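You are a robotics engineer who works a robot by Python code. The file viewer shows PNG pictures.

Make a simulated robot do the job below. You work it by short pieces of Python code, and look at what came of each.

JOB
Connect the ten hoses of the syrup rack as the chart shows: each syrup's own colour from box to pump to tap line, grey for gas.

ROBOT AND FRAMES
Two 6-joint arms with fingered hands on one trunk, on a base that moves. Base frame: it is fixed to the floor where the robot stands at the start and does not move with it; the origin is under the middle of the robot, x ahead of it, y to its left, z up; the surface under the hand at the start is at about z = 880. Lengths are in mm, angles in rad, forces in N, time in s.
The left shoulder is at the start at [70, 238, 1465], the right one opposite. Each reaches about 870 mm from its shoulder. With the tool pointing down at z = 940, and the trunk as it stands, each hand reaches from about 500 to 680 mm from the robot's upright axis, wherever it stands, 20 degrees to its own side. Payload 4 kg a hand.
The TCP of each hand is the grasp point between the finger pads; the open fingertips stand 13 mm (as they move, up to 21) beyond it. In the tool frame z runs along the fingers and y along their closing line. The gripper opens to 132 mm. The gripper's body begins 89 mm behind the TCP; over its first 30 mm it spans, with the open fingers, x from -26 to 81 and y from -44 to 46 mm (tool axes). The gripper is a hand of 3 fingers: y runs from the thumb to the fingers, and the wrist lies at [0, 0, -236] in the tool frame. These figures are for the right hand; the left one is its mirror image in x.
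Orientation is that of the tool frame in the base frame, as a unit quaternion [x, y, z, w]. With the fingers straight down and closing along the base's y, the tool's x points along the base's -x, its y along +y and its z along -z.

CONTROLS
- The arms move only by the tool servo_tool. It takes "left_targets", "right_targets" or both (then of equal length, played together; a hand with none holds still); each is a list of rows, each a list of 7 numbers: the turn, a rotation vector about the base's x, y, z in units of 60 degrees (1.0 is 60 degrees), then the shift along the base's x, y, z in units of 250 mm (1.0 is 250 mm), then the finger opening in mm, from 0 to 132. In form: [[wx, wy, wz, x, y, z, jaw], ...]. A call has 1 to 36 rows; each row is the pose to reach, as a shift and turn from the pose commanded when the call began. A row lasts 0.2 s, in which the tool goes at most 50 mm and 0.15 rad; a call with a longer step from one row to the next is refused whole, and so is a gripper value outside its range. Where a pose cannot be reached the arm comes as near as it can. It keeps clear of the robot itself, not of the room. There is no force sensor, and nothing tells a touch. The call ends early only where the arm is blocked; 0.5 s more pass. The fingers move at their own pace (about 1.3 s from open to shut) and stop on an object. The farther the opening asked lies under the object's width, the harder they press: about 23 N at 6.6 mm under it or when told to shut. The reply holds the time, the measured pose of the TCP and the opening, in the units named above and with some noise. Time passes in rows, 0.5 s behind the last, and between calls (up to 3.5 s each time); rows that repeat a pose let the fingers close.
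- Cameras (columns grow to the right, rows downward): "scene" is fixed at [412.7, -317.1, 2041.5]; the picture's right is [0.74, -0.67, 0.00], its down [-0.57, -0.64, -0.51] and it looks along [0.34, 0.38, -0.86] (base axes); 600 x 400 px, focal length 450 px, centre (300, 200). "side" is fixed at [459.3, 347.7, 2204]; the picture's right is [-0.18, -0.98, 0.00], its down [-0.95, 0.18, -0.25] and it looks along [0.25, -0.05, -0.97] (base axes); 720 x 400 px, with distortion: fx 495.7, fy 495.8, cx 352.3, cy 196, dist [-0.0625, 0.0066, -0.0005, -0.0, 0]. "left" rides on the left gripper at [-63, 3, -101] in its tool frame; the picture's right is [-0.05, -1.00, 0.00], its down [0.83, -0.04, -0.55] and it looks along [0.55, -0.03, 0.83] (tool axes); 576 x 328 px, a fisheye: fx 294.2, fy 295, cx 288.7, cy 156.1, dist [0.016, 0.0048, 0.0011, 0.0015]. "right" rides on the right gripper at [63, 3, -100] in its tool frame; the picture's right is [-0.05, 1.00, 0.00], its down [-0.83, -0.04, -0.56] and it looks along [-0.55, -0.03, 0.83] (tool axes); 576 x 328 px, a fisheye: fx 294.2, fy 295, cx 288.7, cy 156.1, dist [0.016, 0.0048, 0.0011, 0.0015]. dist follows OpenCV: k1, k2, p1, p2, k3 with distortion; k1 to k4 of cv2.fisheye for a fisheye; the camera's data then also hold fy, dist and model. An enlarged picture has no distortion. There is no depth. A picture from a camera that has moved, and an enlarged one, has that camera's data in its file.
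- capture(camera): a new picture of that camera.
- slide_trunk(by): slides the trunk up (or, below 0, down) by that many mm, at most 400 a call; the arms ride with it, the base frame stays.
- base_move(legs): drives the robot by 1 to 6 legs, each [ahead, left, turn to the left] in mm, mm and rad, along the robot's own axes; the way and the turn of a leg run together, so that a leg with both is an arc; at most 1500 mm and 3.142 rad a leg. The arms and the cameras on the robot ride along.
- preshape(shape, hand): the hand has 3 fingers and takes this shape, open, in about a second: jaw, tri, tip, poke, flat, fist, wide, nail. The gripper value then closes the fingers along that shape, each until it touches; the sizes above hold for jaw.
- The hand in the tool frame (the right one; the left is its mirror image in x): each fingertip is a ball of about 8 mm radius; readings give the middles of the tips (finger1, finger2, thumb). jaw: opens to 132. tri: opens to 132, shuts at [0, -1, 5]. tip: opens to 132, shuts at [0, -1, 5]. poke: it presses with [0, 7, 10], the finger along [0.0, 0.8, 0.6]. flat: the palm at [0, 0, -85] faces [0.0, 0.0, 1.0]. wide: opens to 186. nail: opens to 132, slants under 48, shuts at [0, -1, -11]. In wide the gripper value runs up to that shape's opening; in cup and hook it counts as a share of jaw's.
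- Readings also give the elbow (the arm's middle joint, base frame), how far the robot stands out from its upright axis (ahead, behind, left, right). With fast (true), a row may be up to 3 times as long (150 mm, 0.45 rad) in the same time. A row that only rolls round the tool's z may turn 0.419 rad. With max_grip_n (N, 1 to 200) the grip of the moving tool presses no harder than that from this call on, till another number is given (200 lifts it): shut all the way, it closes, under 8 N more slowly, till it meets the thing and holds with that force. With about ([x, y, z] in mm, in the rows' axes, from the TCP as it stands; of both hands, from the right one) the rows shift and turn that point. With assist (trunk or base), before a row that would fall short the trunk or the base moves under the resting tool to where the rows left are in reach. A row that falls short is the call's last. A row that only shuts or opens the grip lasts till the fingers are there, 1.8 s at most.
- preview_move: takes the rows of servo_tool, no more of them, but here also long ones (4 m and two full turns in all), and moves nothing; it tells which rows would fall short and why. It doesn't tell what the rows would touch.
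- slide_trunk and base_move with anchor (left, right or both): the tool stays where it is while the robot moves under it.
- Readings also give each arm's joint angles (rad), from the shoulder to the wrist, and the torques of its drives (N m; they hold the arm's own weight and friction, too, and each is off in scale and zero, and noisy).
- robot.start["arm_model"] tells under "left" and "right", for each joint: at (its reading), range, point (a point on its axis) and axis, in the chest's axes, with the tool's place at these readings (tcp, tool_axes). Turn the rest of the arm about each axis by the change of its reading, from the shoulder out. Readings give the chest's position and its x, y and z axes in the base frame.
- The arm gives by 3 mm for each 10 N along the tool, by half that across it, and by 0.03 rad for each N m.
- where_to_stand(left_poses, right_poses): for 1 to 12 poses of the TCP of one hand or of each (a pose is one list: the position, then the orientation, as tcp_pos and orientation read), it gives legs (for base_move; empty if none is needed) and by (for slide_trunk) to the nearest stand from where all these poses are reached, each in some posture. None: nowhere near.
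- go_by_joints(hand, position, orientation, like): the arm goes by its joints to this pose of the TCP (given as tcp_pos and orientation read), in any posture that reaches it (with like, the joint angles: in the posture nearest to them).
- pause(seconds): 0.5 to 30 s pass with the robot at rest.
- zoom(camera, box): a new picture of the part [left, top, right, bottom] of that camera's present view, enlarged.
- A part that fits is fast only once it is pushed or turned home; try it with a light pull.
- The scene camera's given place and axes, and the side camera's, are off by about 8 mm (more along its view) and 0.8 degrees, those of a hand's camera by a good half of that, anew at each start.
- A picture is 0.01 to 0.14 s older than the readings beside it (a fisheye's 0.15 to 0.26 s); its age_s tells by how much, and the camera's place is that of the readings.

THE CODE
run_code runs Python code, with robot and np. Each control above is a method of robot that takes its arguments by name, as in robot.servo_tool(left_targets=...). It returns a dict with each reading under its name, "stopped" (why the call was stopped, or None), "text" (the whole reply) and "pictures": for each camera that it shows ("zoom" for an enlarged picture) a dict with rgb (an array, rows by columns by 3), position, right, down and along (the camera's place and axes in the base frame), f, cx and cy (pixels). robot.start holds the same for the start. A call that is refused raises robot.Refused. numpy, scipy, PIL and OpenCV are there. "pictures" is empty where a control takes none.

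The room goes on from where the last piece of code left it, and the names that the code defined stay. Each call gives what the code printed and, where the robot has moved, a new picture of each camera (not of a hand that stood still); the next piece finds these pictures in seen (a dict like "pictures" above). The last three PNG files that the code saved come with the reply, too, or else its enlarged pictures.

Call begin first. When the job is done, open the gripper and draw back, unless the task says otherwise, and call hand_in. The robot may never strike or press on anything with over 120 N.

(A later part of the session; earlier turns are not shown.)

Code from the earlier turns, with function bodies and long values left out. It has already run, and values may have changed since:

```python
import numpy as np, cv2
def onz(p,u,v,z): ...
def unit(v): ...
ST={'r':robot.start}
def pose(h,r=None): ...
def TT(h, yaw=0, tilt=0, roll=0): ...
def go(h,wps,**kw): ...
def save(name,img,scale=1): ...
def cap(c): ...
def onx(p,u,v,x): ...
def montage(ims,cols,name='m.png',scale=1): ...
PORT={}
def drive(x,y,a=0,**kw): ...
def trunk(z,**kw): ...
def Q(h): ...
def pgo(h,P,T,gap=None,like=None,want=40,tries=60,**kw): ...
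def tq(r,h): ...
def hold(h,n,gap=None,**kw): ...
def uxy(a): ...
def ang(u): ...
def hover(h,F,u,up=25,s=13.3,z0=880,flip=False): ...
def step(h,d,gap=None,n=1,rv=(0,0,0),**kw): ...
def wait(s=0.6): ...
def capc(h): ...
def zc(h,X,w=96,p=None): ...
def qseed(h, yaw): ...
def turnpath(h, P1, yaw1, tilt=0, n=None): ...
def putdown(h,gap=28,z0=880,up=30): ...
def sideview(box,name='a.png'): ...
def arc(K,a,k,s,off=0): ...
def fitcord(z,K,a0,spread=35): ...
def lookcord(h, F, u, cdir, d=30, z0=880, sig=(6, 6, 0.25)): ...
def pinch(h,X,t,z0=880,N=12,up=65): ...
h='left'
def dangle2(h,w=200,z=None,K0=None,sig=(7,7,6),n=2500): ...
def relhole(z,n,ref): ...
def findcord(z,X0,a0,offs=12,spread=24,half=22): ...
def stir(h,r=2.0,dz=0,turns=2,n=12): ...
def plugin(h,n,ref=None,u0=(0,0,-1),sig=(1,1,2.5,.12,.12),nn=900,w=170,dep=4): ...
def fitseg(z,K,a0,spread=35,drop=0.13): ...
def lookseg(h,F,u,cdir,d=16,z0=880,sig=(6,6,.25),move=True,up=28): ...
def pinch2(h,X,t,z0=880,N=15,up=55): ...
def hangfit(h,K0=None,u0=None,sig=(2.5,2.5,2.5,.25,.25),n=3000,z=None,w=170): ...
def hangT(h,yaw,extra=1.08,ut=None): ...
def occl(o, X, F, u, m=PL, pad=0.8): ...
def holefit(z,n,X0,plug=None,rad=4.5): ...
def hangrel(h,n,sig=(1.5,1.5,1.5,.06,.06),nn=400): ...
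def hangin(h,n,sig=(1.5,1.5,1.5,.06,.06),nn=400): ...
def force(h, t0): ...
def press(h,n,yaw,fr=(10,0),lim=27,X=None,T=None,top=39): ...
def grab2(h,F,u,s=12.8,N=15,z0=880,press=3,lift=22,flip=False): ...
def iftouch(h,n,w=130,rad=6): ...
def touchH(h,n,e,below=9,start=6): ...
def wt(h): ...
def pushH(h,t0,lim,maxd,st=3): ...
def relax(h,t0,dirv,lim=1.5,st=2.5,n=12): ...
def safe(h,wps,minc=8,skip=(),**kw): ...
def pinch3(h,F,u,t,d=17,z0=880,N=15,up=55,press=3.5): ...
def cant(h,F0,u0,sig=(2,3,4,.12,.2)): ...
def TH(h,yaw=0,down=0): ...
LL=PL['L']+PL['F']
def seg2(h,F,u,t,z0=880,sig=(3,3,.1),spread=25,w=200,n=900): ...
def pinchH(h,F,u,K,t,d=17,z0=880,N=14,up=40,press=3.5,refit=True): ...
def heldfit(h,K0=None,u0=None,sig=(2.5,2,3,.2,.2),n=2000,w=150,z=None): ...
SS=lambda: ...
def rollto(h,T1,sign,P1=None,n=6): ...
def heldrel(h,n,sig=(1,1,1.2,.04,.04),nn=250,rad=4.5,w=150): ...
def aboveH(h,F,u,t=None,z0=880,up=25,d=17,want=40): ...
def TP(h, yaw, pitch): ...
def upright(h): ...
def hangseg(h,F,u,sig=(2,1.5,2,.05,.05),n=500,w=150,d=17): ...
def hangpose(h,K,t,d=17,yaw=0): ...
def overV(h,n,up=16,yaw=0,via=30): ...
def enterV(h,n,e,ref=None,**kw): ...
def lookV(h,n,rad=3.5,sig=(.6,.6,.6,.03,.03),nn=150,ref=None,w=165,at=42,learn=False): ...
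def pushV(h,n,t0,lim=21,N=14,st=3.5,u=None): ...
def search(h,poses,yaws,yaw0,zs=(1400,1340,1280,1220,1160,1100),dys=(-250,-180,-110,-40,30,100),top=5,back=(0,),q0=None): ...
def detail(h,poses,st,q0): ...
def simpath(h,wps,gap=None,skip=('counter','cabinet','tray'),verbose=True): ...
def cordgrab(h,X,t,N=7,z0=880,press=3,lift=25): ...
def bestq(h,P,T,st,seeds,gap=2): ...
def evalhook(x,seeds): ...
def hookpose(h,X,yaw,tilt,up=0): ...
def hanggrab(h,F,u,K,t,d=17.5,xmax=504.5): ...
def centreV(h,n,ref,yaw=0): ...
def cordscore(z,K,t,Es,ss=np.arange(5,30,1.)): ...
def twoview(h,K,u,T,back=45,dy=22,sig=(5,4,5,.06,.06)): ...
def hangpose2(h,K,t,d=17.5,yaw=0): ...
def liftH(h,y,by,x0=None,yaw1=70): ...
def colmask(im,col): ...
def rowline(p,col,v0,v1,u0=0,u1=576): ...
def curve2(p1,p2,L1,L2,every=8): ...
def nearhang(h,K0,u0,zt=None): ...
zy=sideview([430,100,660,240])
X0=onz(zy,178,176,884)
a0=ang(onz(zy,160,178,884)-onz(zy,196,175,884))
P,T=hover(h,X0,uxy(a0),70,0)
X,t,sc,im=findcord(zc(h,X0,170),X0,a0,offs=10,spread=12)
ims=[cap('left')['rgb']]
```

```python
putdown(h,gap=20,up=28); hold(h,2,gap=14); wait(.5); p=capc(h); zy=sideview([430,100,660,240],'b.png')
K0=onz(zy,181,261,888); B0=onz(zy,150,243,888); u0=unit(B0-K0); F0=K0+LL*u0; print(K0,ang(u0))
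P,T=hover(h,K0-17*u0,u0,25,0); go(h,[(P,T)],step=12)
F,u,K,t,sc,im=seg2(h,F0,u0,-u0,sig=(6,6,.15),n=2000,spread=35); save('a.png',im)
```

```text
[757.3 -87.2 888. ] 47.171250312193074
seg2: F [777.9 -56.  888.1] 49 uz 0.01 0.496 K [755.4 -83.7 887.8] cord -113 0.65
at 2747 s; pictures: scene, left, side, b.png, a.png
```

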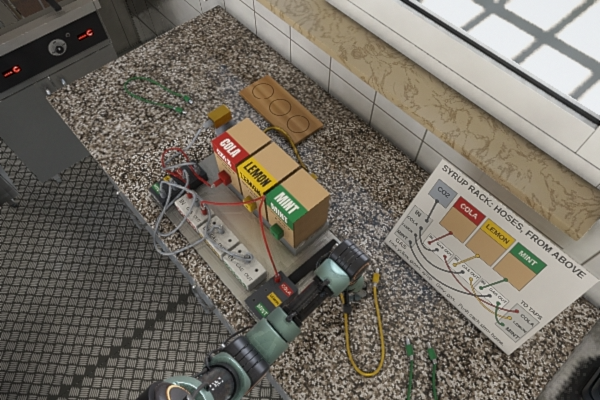

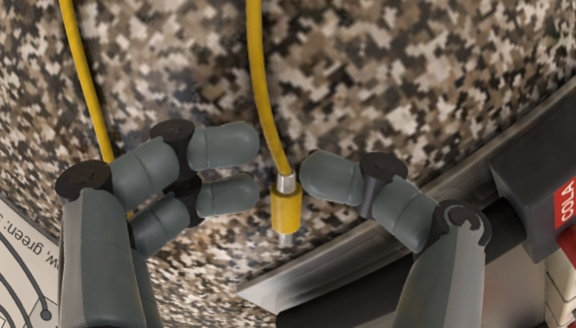

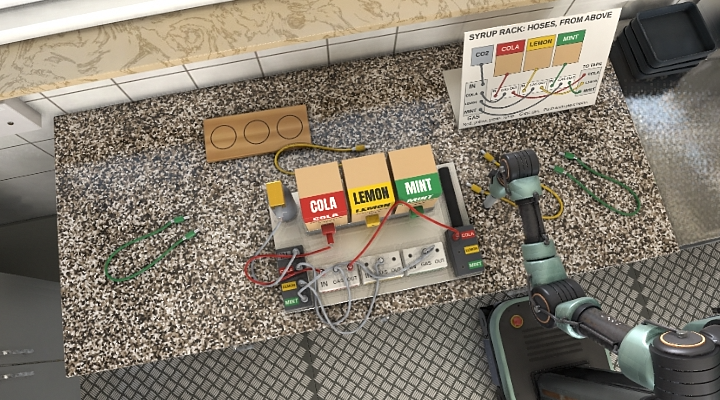

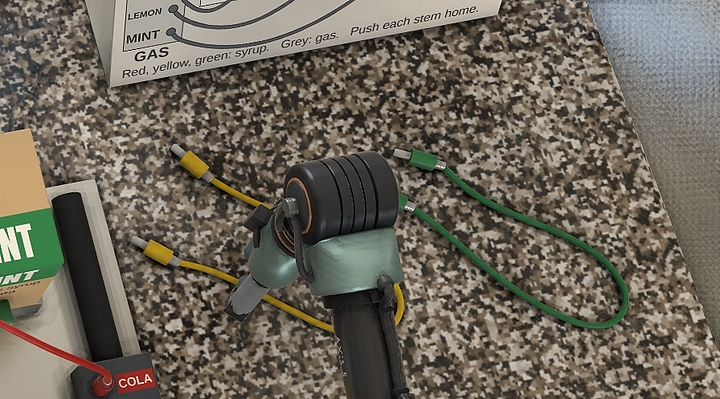

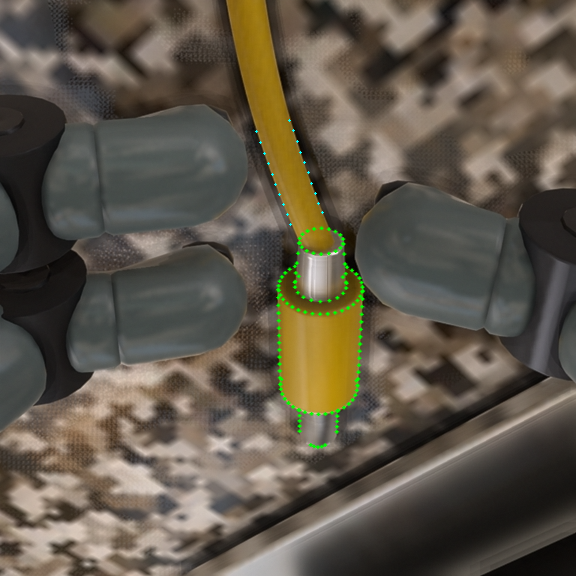

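```python
pinchH(h,F,u,K,t,d=16); a=cap('left')['rgb']
ims=liftH(h,-125,-410,yaw1=78); montage([a]+ims,2,'c.png')
```

```text
seg2: F [780.7 -56.2 887.8] 49 uz 0.01 0.491 K [758.3 -83.9 887.6] cord -113 0.55
fix [ 0.   0.4 -9.1]
[[-11.8, 3.7, -10.8], [11.6, 5.3, -9.9], [-0.3, -10.8, -12.3]]
simpath margin 0.26 jump 0.09 clear (127.0, 'pipe', [12.0, 8.0, 4.0]) end [-0.18, 0.3, 0.0, 2.22, 0.16, -1.15, 0.21]
base [-0.5, -407.2, -0.0] None
simpath margin 0.18 jump 0.08 clear (188.7, 'boxes', [12.0, 8.0, 4.0]) end [0.58, 0.42, 0.0, 2.34, 0.24, -1.35, 0.3]
at 2771 s; pictures: scene, right, left, side, c.png
```

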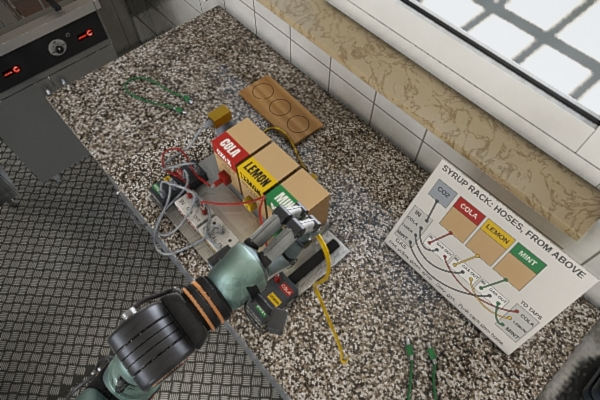

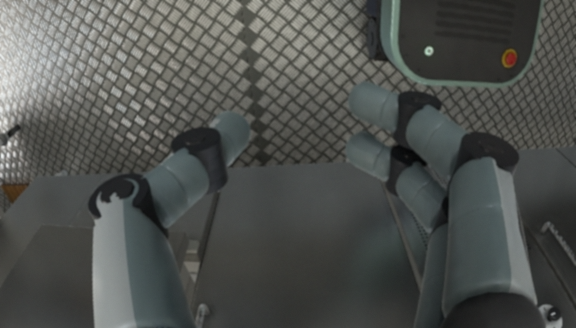

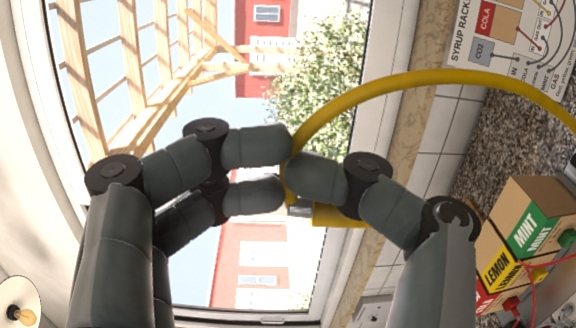

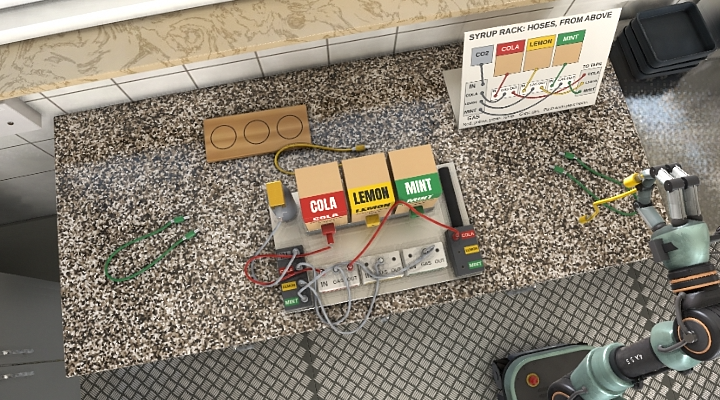

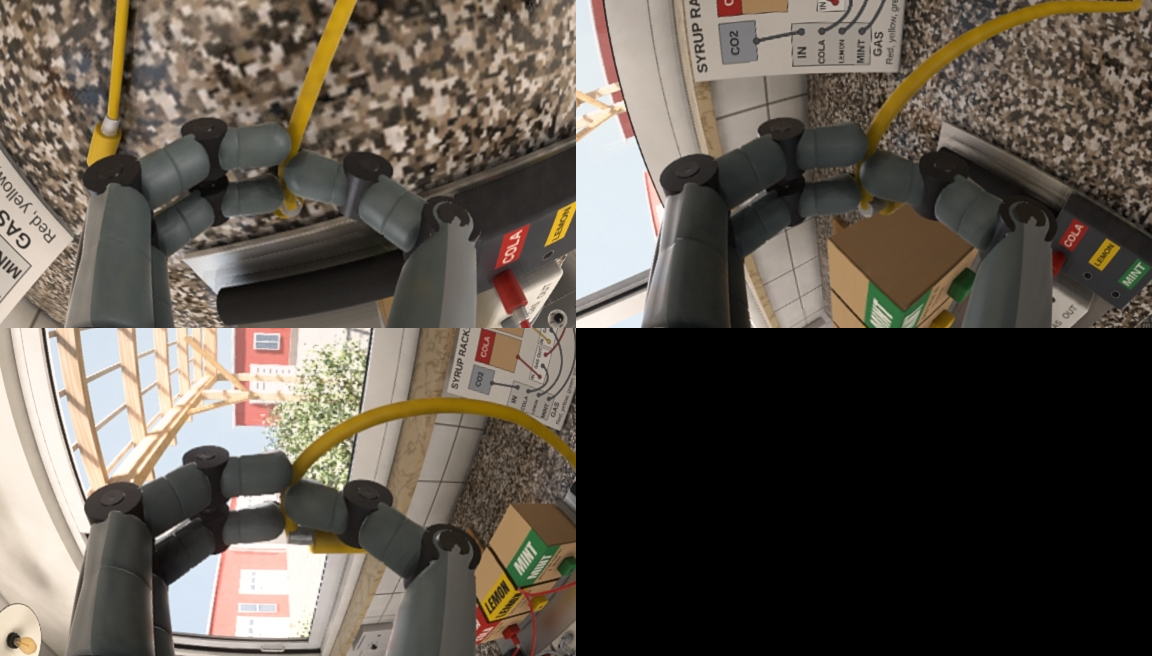

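```python
go(h,rollto(h,TH(h),-1,[600,-125,1560],n=4),step=30); wait(1)
drive(-130,-380,0); drive(-130,-130,0); drive(-235,-130,0); trunk(1160); P,T=pose(h); go(h,[([P[0],165,1110],TH(h))],step=25); wait(1.5)
drive(-50,-110,0); hold(h,4,gap=0,max_grip_n=23); wait(2); print(pose(h)[0]); tip,uu,s,im,z=heldfit(h,[17,-6,-11],[1,-.05,0]); save('a.png',im); z=sideview([300,210,520,370],'b.png')
```

```text
base [-130.3, -379.9, -0.002] None
base [-132.0, -128.0, -0.0] None
base [-232.9, -132.5, -0.007] None
base [-53.8, -108.6, -0.001] None
[ 545.3  192.4 1108.4]
hang K [16.6 -7.1 -9.7] u tool [0.948, -0.307, -0.091] tip [ 530.   169.8 1041.7] lean [ -5.  -17.6] 0.355
at 2808 s; pictures: scene, right, left, side, a.png, b.png
```

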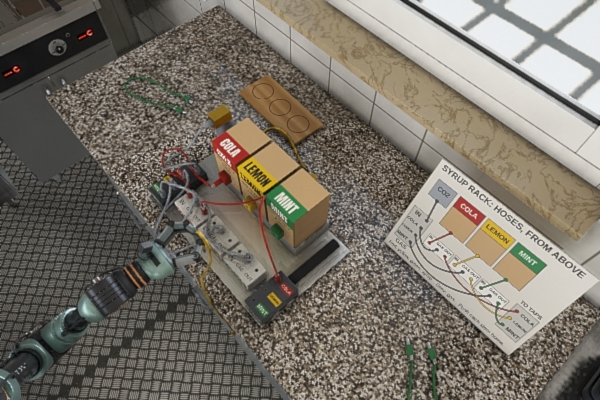

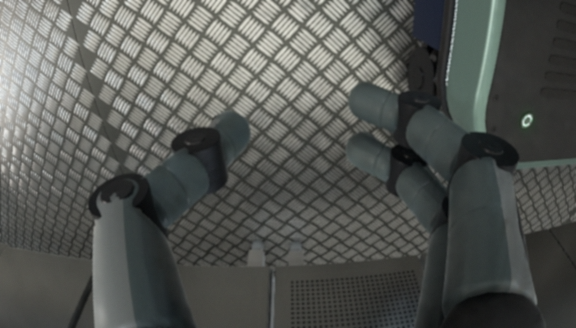

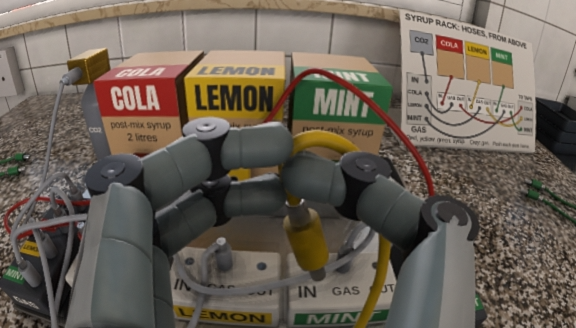

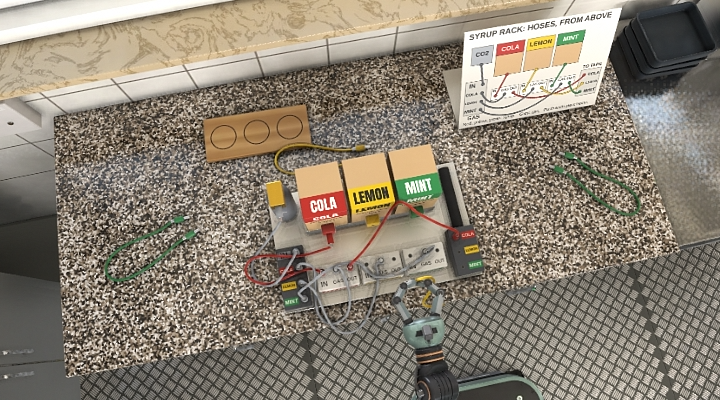

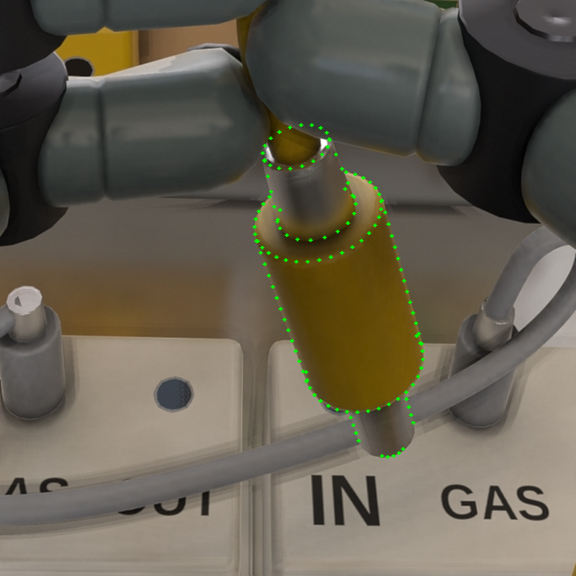

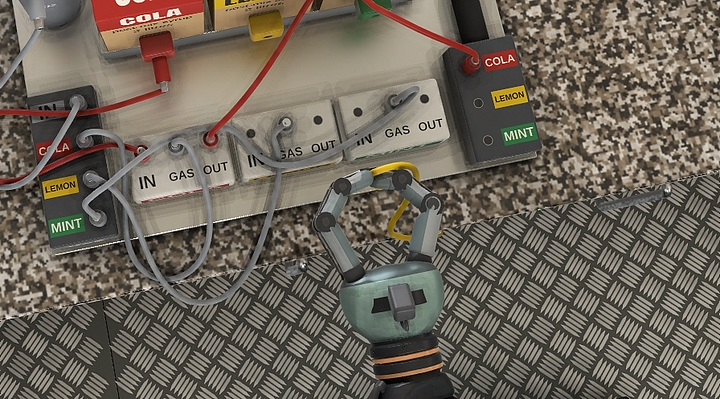

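```python
drive(-25,-95,0,anchor='left'); n='lO'
e,w,u,s,im1=overV(h,n,up=18)
if np.linalg.norm(u[:2])>.035: upright(h)
step(h,[e[0],e[1],e[2]+12],n=3)
e,w,u,s,im0=lookV(h,n,rad=4); montage([im1,im0],2,'a.png'); save('c.png',cap('left')['rgb'],1.5)
```

```text
base [-23.5, -95.7, -0.004] None
hang K [17.  -7.2 -8.9] u tool [0.946, -0.306, -0.104] tip [ 531.8  168.2 1042. ] lean [ -5.7 -17.7] 0.382
hang K [17.2 -7.3 -8.6] u tool [0.937, -0.326, -0.125] tip [613.1 204.  949.8] lean [-1.4 -1.3] 0.35
   hole-tip [  1.7   1.3 -19.3] if touching [-11.9  -0.9   0. ] ring 0.41 seen 1.0 dX [ 0.6 -0.2  0. ]
hang K [17.3 -7.2 -8.5] u tool [0.936, -0.329, -0.126] tip [615.3 206.2 944. ] lean [-1.3 -1.4] 0.343
   hole-tip [  0.1  -0.1 -13.5] if touching [-9.6 -1.6  0. ] ring 0.35 seen 1.0 dX [1.1 0.5 0. ]
at 2817 s; pictures: scene, right, left, side, a.png, c.png
```

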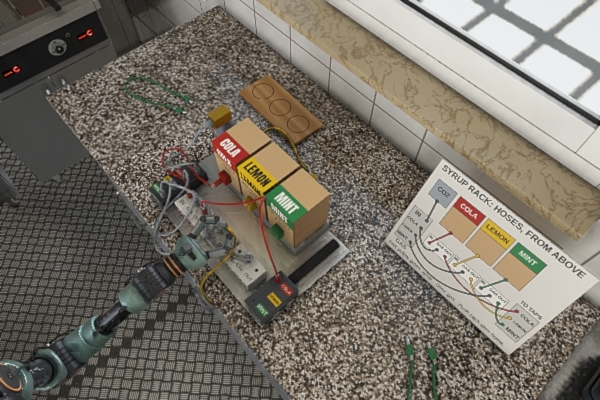

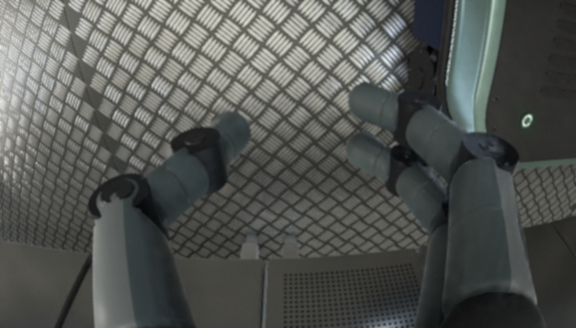

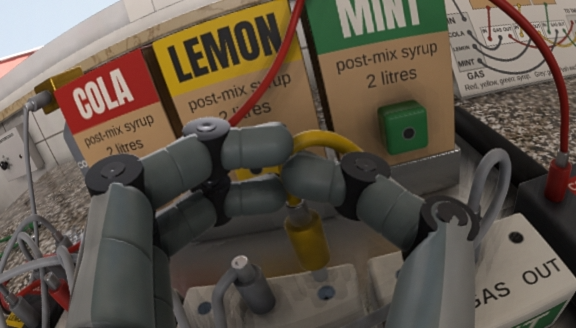

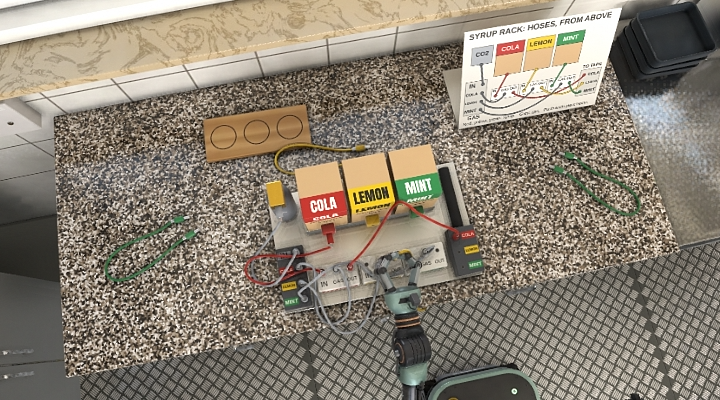

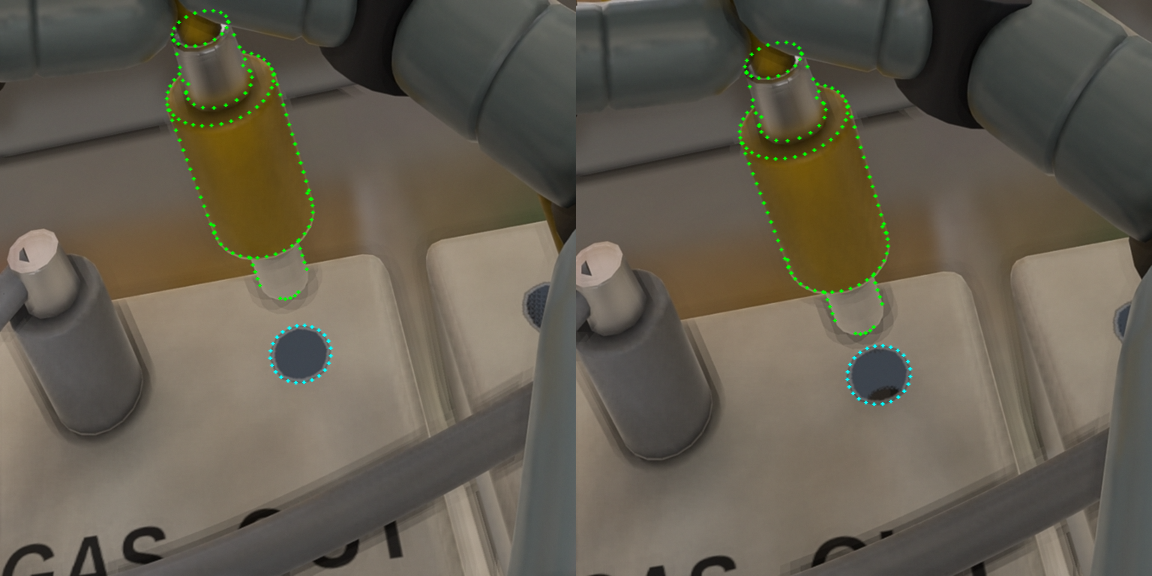

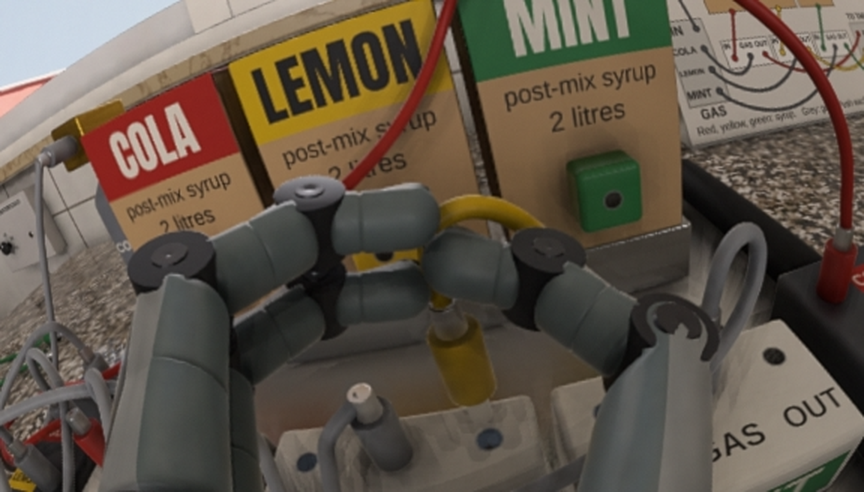

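```python
step(h,e+[0,0,4.5],n=3); e,w,u,s,im0=lookV(h,n,rad=2); t0=tq(ST['r'],h); step(h,[e[0]*.8,e[1]*.8,e[2]+1],n=3)
ims,d,res=pushV(h,n,t0,u=u,lim=19.5); montage([im0[60:540,120:460]]+ims[-5:],3,'a.png',.8)
```

```text
hang K [17.3 -7.2 -8.4] u tool [0.935, -0.332, -0.128] tip [616.4 205.3 936.6] lean [-1.4 -1.7] 0.352
   hole-tip [ 0.6  0.2 -6.1] if touching [-4.1 -0.5  0. ] ring 0.31 seen 0.73 dX [ 2.7 -0.1  0. ]
   depth -1.2 force [0.1 0.2 5.5] lean [-0.4 -2. ] K [16.7 -6.9 -7.7] 0.355
   depth -0.1 force [-0.9  1.1  8.8] lean [ 2. -0.] K [16.6 -6.8 -7.8] 0.334
missed
at 2824 s; pictures: scene, left, side, a.png
```

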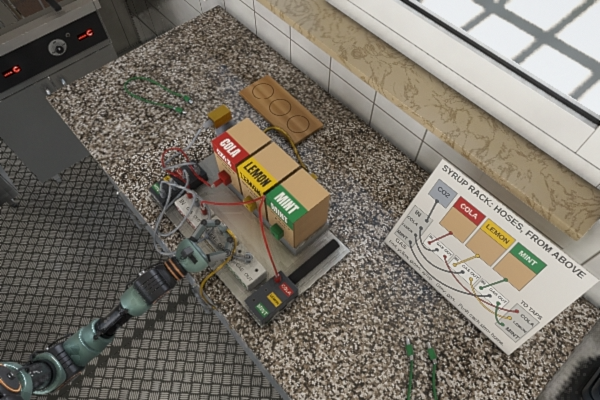

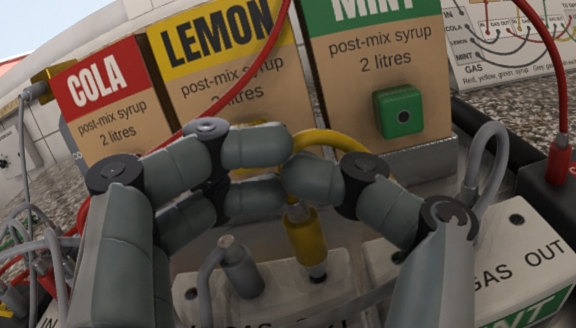

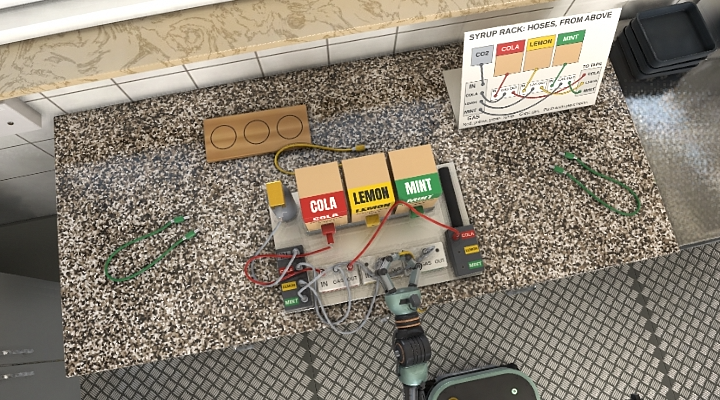

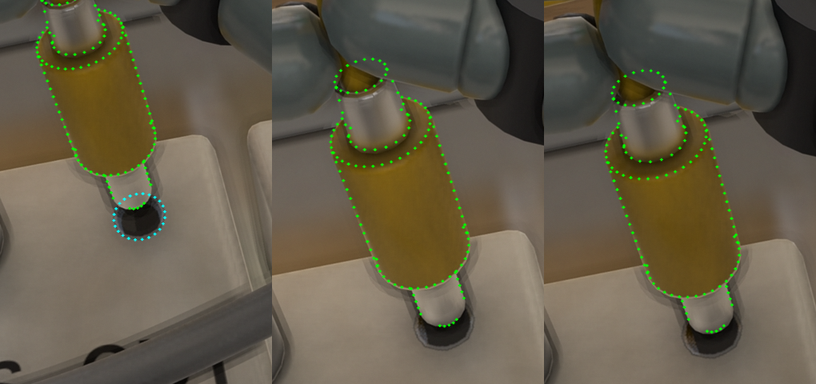

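```python
relax(h,t0,[0,0,1],lim=2.5); e,w,u,s,im0=lookV(h,n,rad=4); save('a.png',im0)
```

```text
relaxed [-2.1  0.9  2.4]
hang K [17.2 -7.  -8.4] u tool [0.946, -0.316, -0.075] tip [616.4 205.4 931.1] lean [ 1.6 -0.6] 0.343
   hole-tip [-1.8  0.4 -0.6] if touching [-2.4  0.3  0. ] ring 0.34 seen 0.6 dX [0.3 0.3 0. ]
at 2827 s; pictures: scene, side, a.png
```

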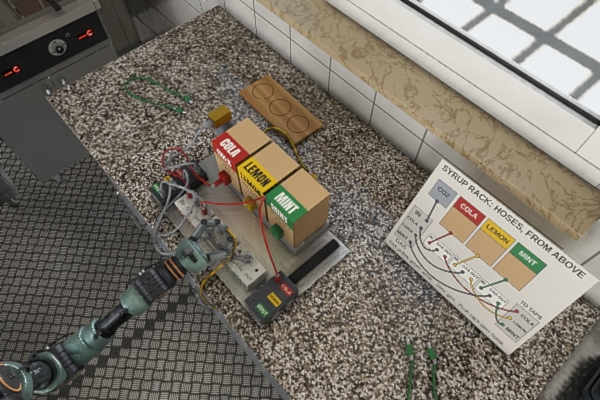

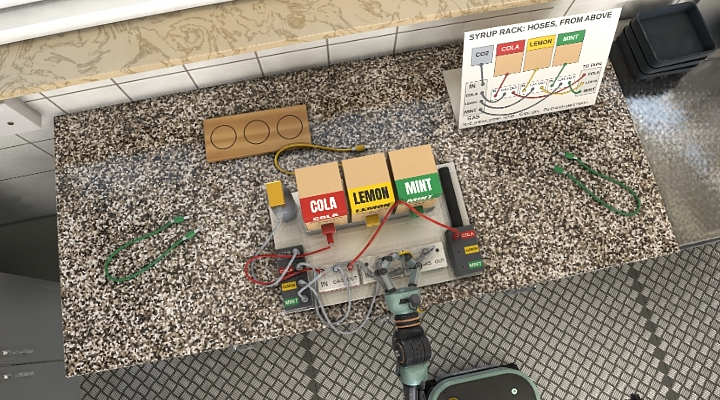

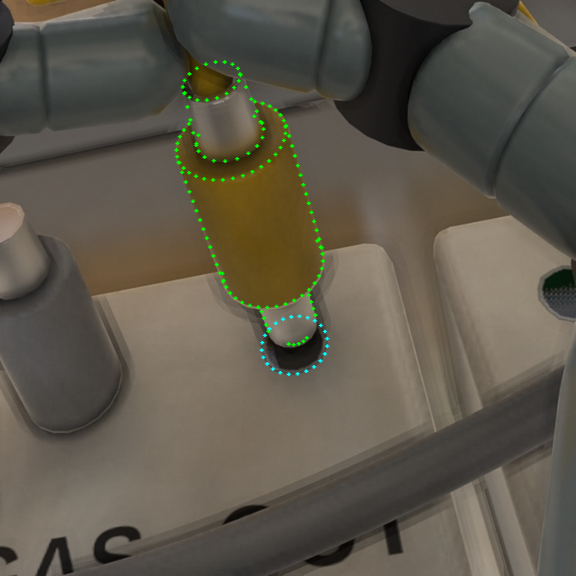

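```python
step(h,[-.8,0,3.2],n=3); e,w,u,s,im0=lookV(h,n,rad=4); print(force(h,t0)); save('a.png',im0)
```

```text
hang K [17.4 -7.2 -8.8] u tool [0.937, -0.326, -0.13] tip [613.9 204.4 933.2] lean [-1.5 -1.3] 0.325
   hole-tip [ 1.8  0.8 -2.7] if touching [-0.4  0.5  0. ] ring 0.3 seen 0.52 dX [ 1.3 -0.3  0. ]
[ 2.8 -0.6 -0.4]
at 2829 s; pictures: scene, side, a.png
```

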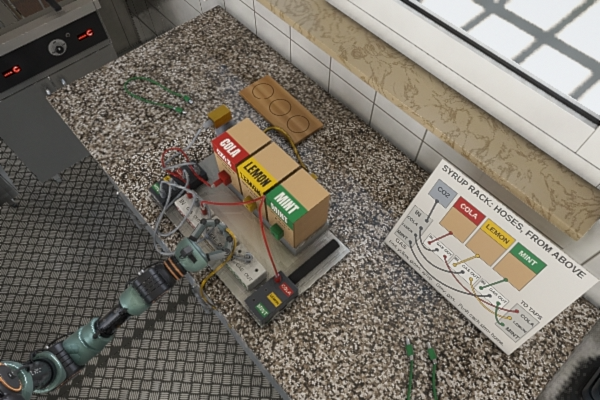

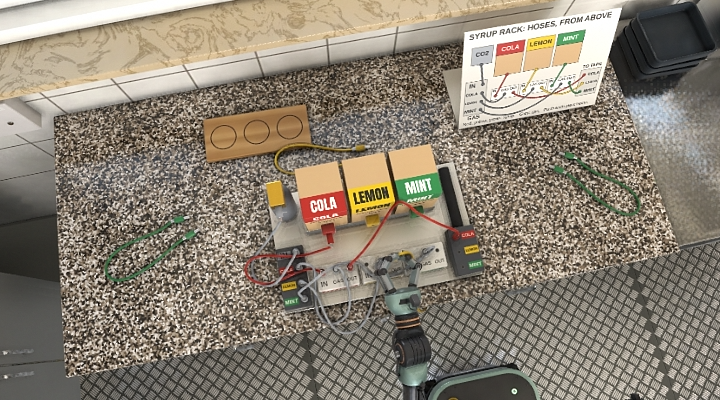

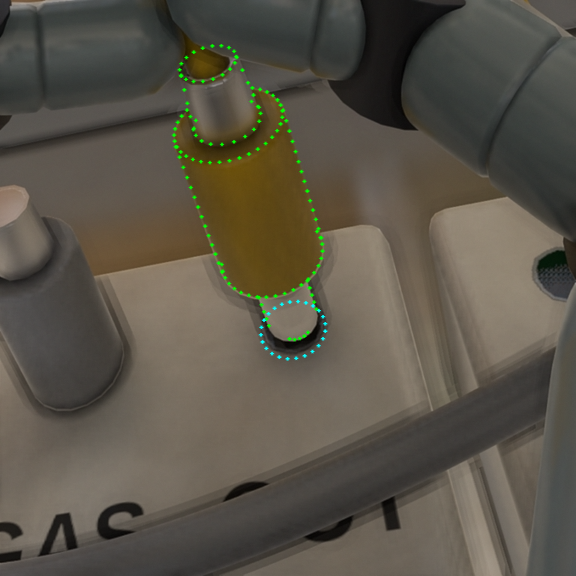

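```python
t0=tq(ST['r'],h); step(h,[.8,.6,-1.5],n=3)
ims,d,res=pushV(h,n,t0,u=np.array([0,0,-1.]),lim=19.5); montage(ims[-6:],3,'a.png',.8)
```

```text
depth 1.4 force [-2.2  0.8  0.7] lean [-2.3 -1.7] K [17.3 -7.3 -9.1] 0.368
   depth 3.1 force [-2.7  1.   3.3] lean [-1.9 -1.3] K [16.9 -6.9 -8.4] 0.369
   depth 7.1 force [-1.8  1.4  3.5] lean [0.1 0.6] K [17.  -7.  -8.6] 0.34
   depth 9.1 force [-2.2  1.5  6.1] lean [0.8 1.1] K [16.5 -6.8 -8.4] 0.358
   depth 10.4 force [-3.6  2.1  9. ] lean [-0.2  0.2] K [15.7 -6.7 -8.3] 0.341
   depth 9.9 force [-2.1  1.7 11.4] lean [-1.   0.2] K [15.1 -6.5 -8.3] 0.318
   depth 11.1 force [-2.6  0.6 12.7] lean [-1.6 -0. ] K [14.4 -6.4 -7.6] 0.346
   depth 14.3 force [-1.6  2.  13.1] lean [-1.2  1.2] K [14.4 -6.2 -7.2] 0.3
   depth 14.8 force [-2.3  2.6 16.6] lean [-1.   0.9] K [14.  -5.9 -6.7] 0.287
STEP: stopped in row 2 (left hand): the arm was blocked; the commanded pose is now the measured one ['stopped in row 2 (left hand): the arm was blocked; the commanded pose is now the measured one']
   depth 14.2 force [-2.3  2.9  6.3] lean [-1.3  0. ] K [14.8 -5.9 -7.7] 0.289
   depth 13.1 force [-1.  2.  9.] lean [-0.8 -0.1] K [14.6 -5.8 -6.9] 0.295
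   depth 14.9 force [-3.4  5.5 15.3] lean [-0.9  0.1] K [14.1 -5.5 -6.5] 0.29
   depth 15.7 force [-0.4  4.9 18.4] lean [-1.1  0.5] K [13.4 -5.3 -5.3] 0.276
   depth 14.6 force [-0.3  5.9 22.2] lean [-0.3  0.7] K [13.1 -5.  -4.9] 0.284
full force
at 2875 s; pictures: scene, left, side, a.png
```

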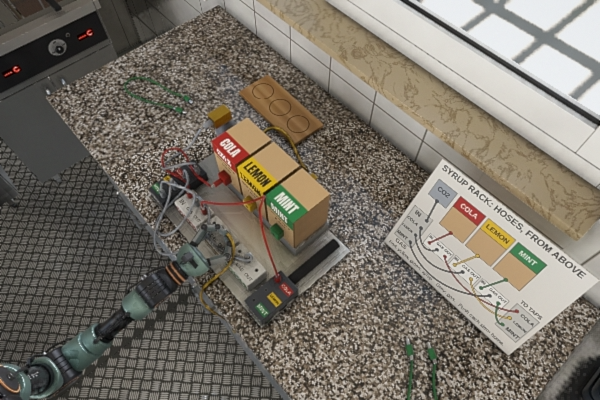

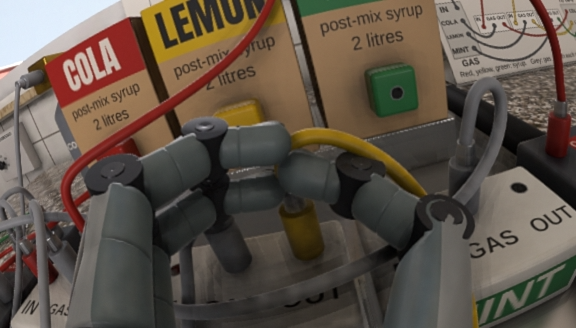

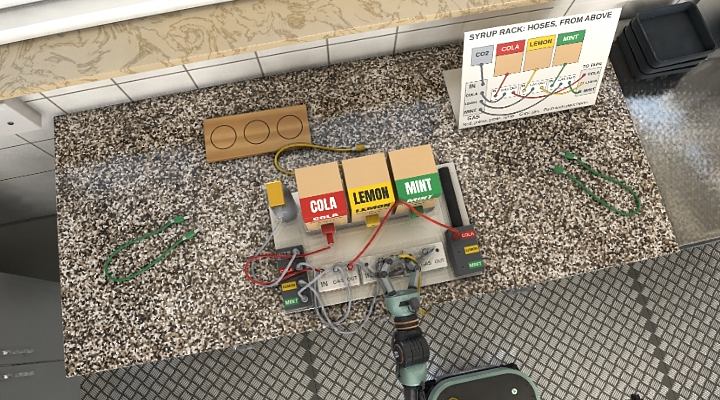

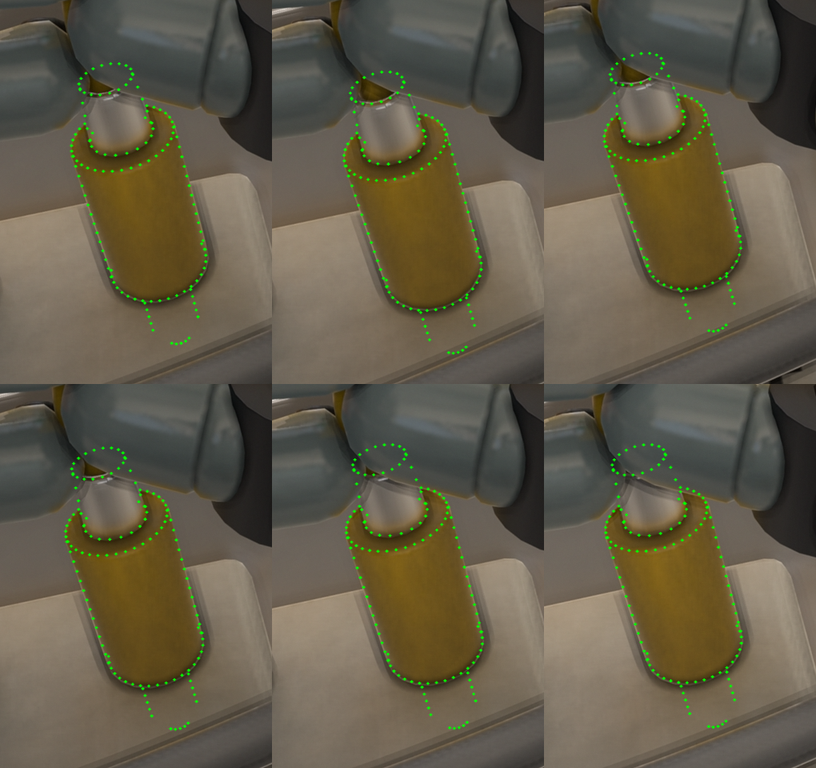

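```python
relax(h,t0,[0,0,1]); hold(h,3,gap=26); wait(.5); a=cap('left')['rgb']
P,T=pose(h); go(h,[(P-25*T[:,2]+[0,0,6],T),(P-45*T[:,2]+[0,0,15],T)],step=8); wait(.5); b=cap('left')['rgb']; zz=zc(h,PORT['lO']+[0,10,15],200)
drive(-170,-110,0); P,T=pose(h); go(h,[([420,180,1000],TH(h))],step=20); wait(.5); c=cap('left')['rgb']
montage([a,b,c],2,'c.png'); save('b.png',zz['rgb']); z=sideview([280,210,520,360]); print(pose(h)[0])
```

```text
relaxed [-1.   0.5 -1.3]
base [-170.0, -106.5, -0.003] None
[ 420.9  179.3 1000.9]
at 2888 s; pictures: scene, right, left, side, c.png, b.png, a.png
```

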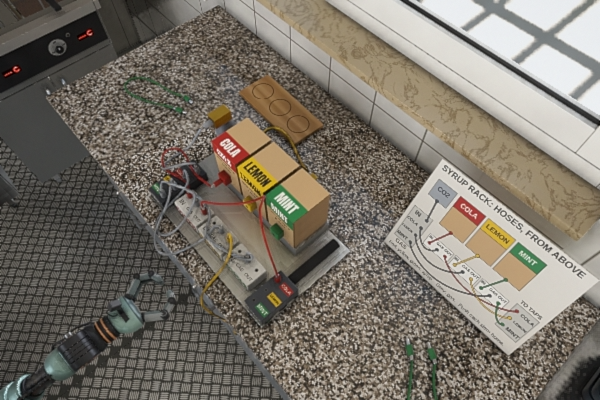

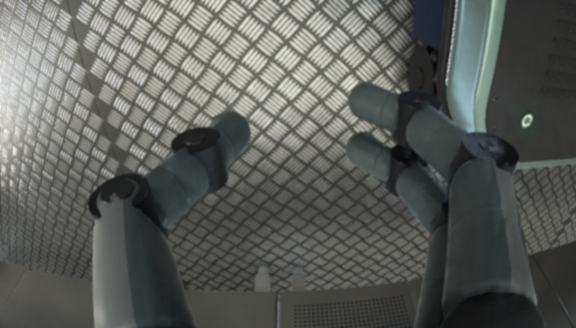

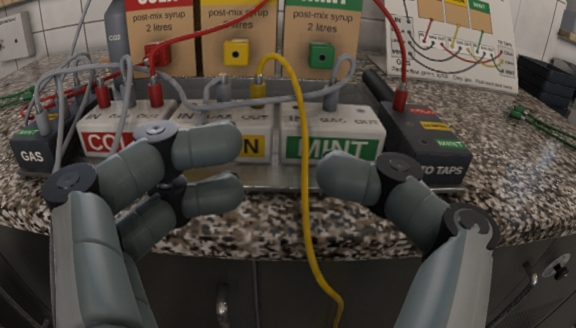

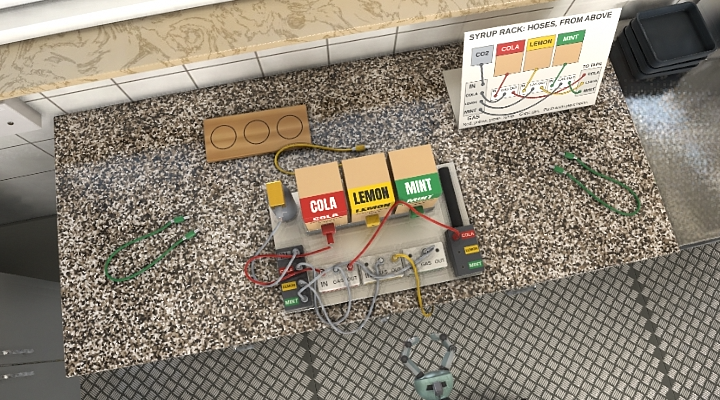

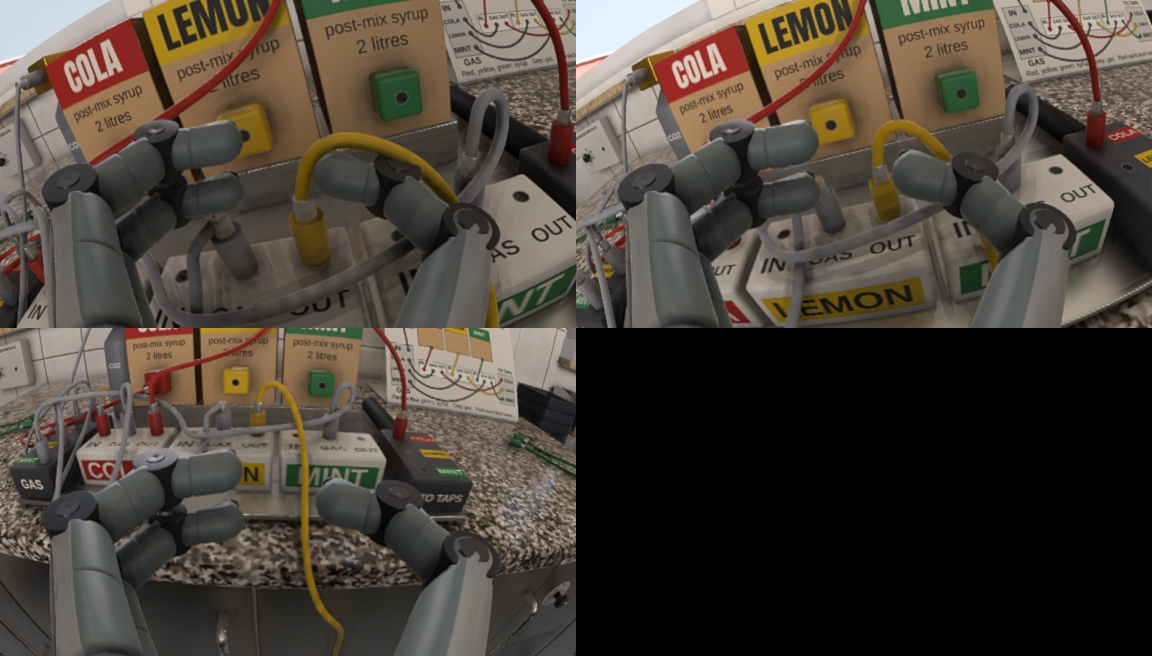

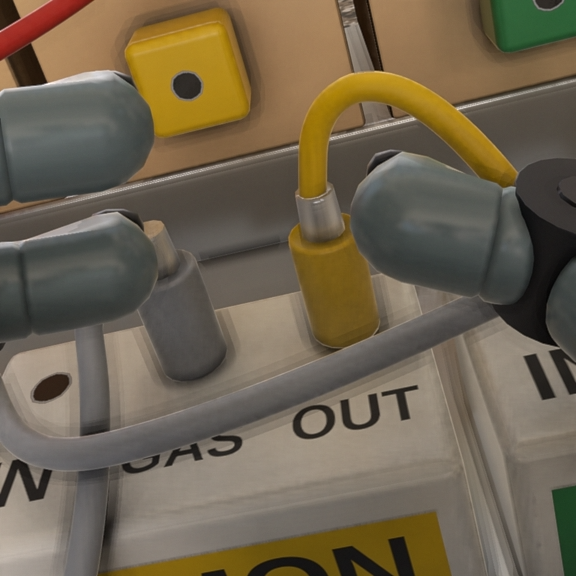

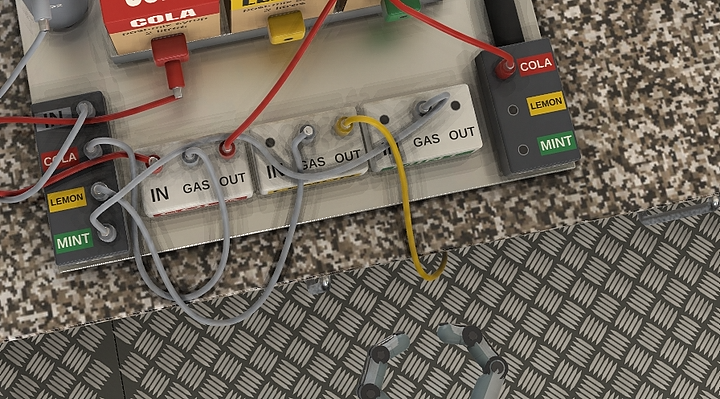

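```python
drive(-235,-170,0); P,T=pose(h); go(h,[([365,120,915],TH(h))],step=25); trunk(965); wait(.8); p1=capc(h); save('c.png',p1['rgb'],2); print(pose(h)[0])
```

```text
base [-236.9, -170.1, -0.006] None
[363.5 119.7 718.4]
at 2894 s; pictures: scene, right, left, side, c.png
```

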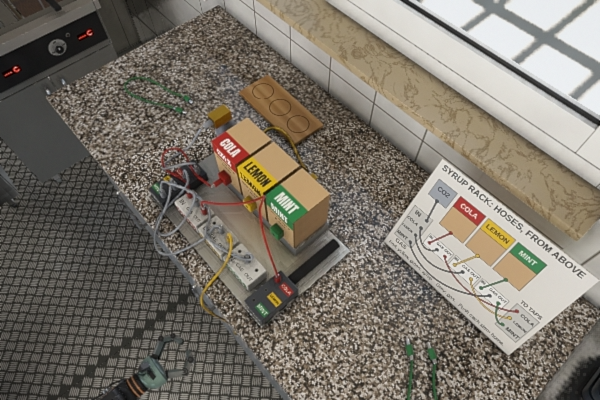

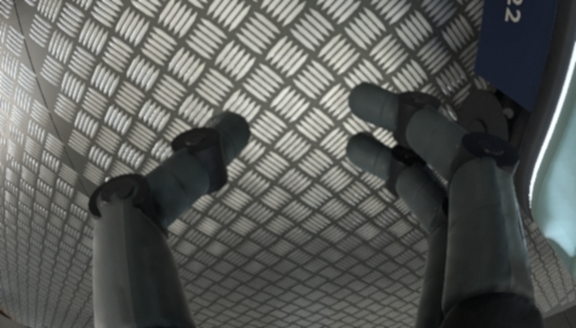

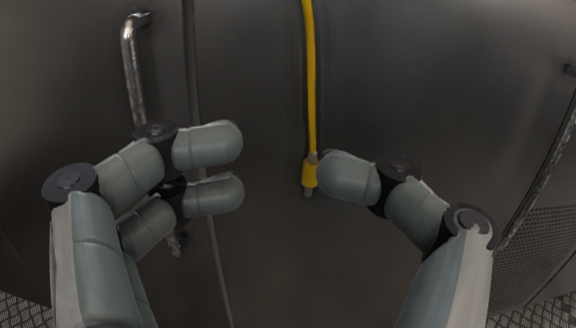

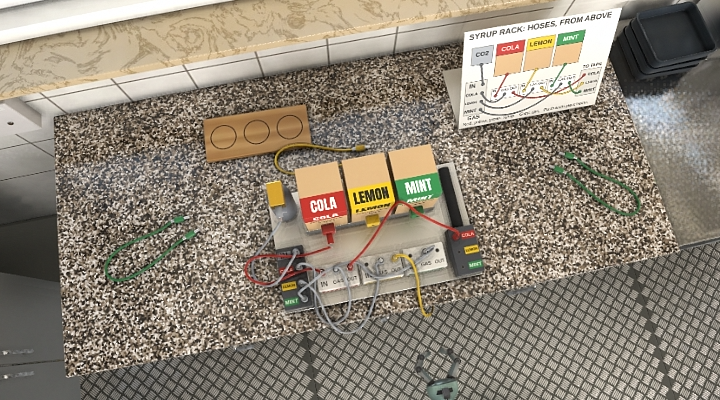

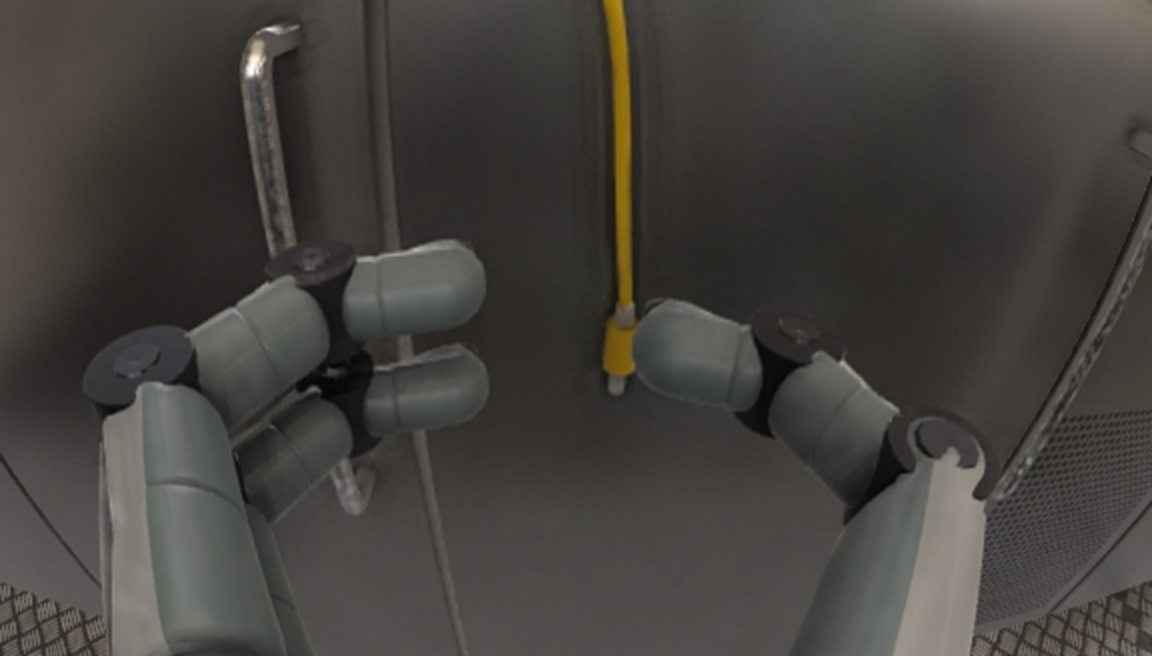

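```python
Kh=onx(p1,313,153,495); Th_=onx(p1,308,196,495); print(Kh,Th_); drive(-235,-205,0)
F,u,K,t=nearhang(h,Kh,unit(Th_-Kh))
```

```text
[495.   87.4 635.8] [495.   87.4 582.7]
base [-237.1, -205.6, -0.003] None
hangseg K [496.7  88.2 635.4] u [-0.04, 0.01, -1.0] 0.538 t [0.04, 0.13, 0.99] 0.53 tool [31.9  2.9 59. ]
hangseg K [496.3  88.2 635.6] u [-0.05, 0.01, -1.0] 0.476 t [0.05, 0.11, 0.99] 0.4 tool [16.9 -0.8 18. ]
at 2903 s; pictures: scene, right, left, side, a.png
```

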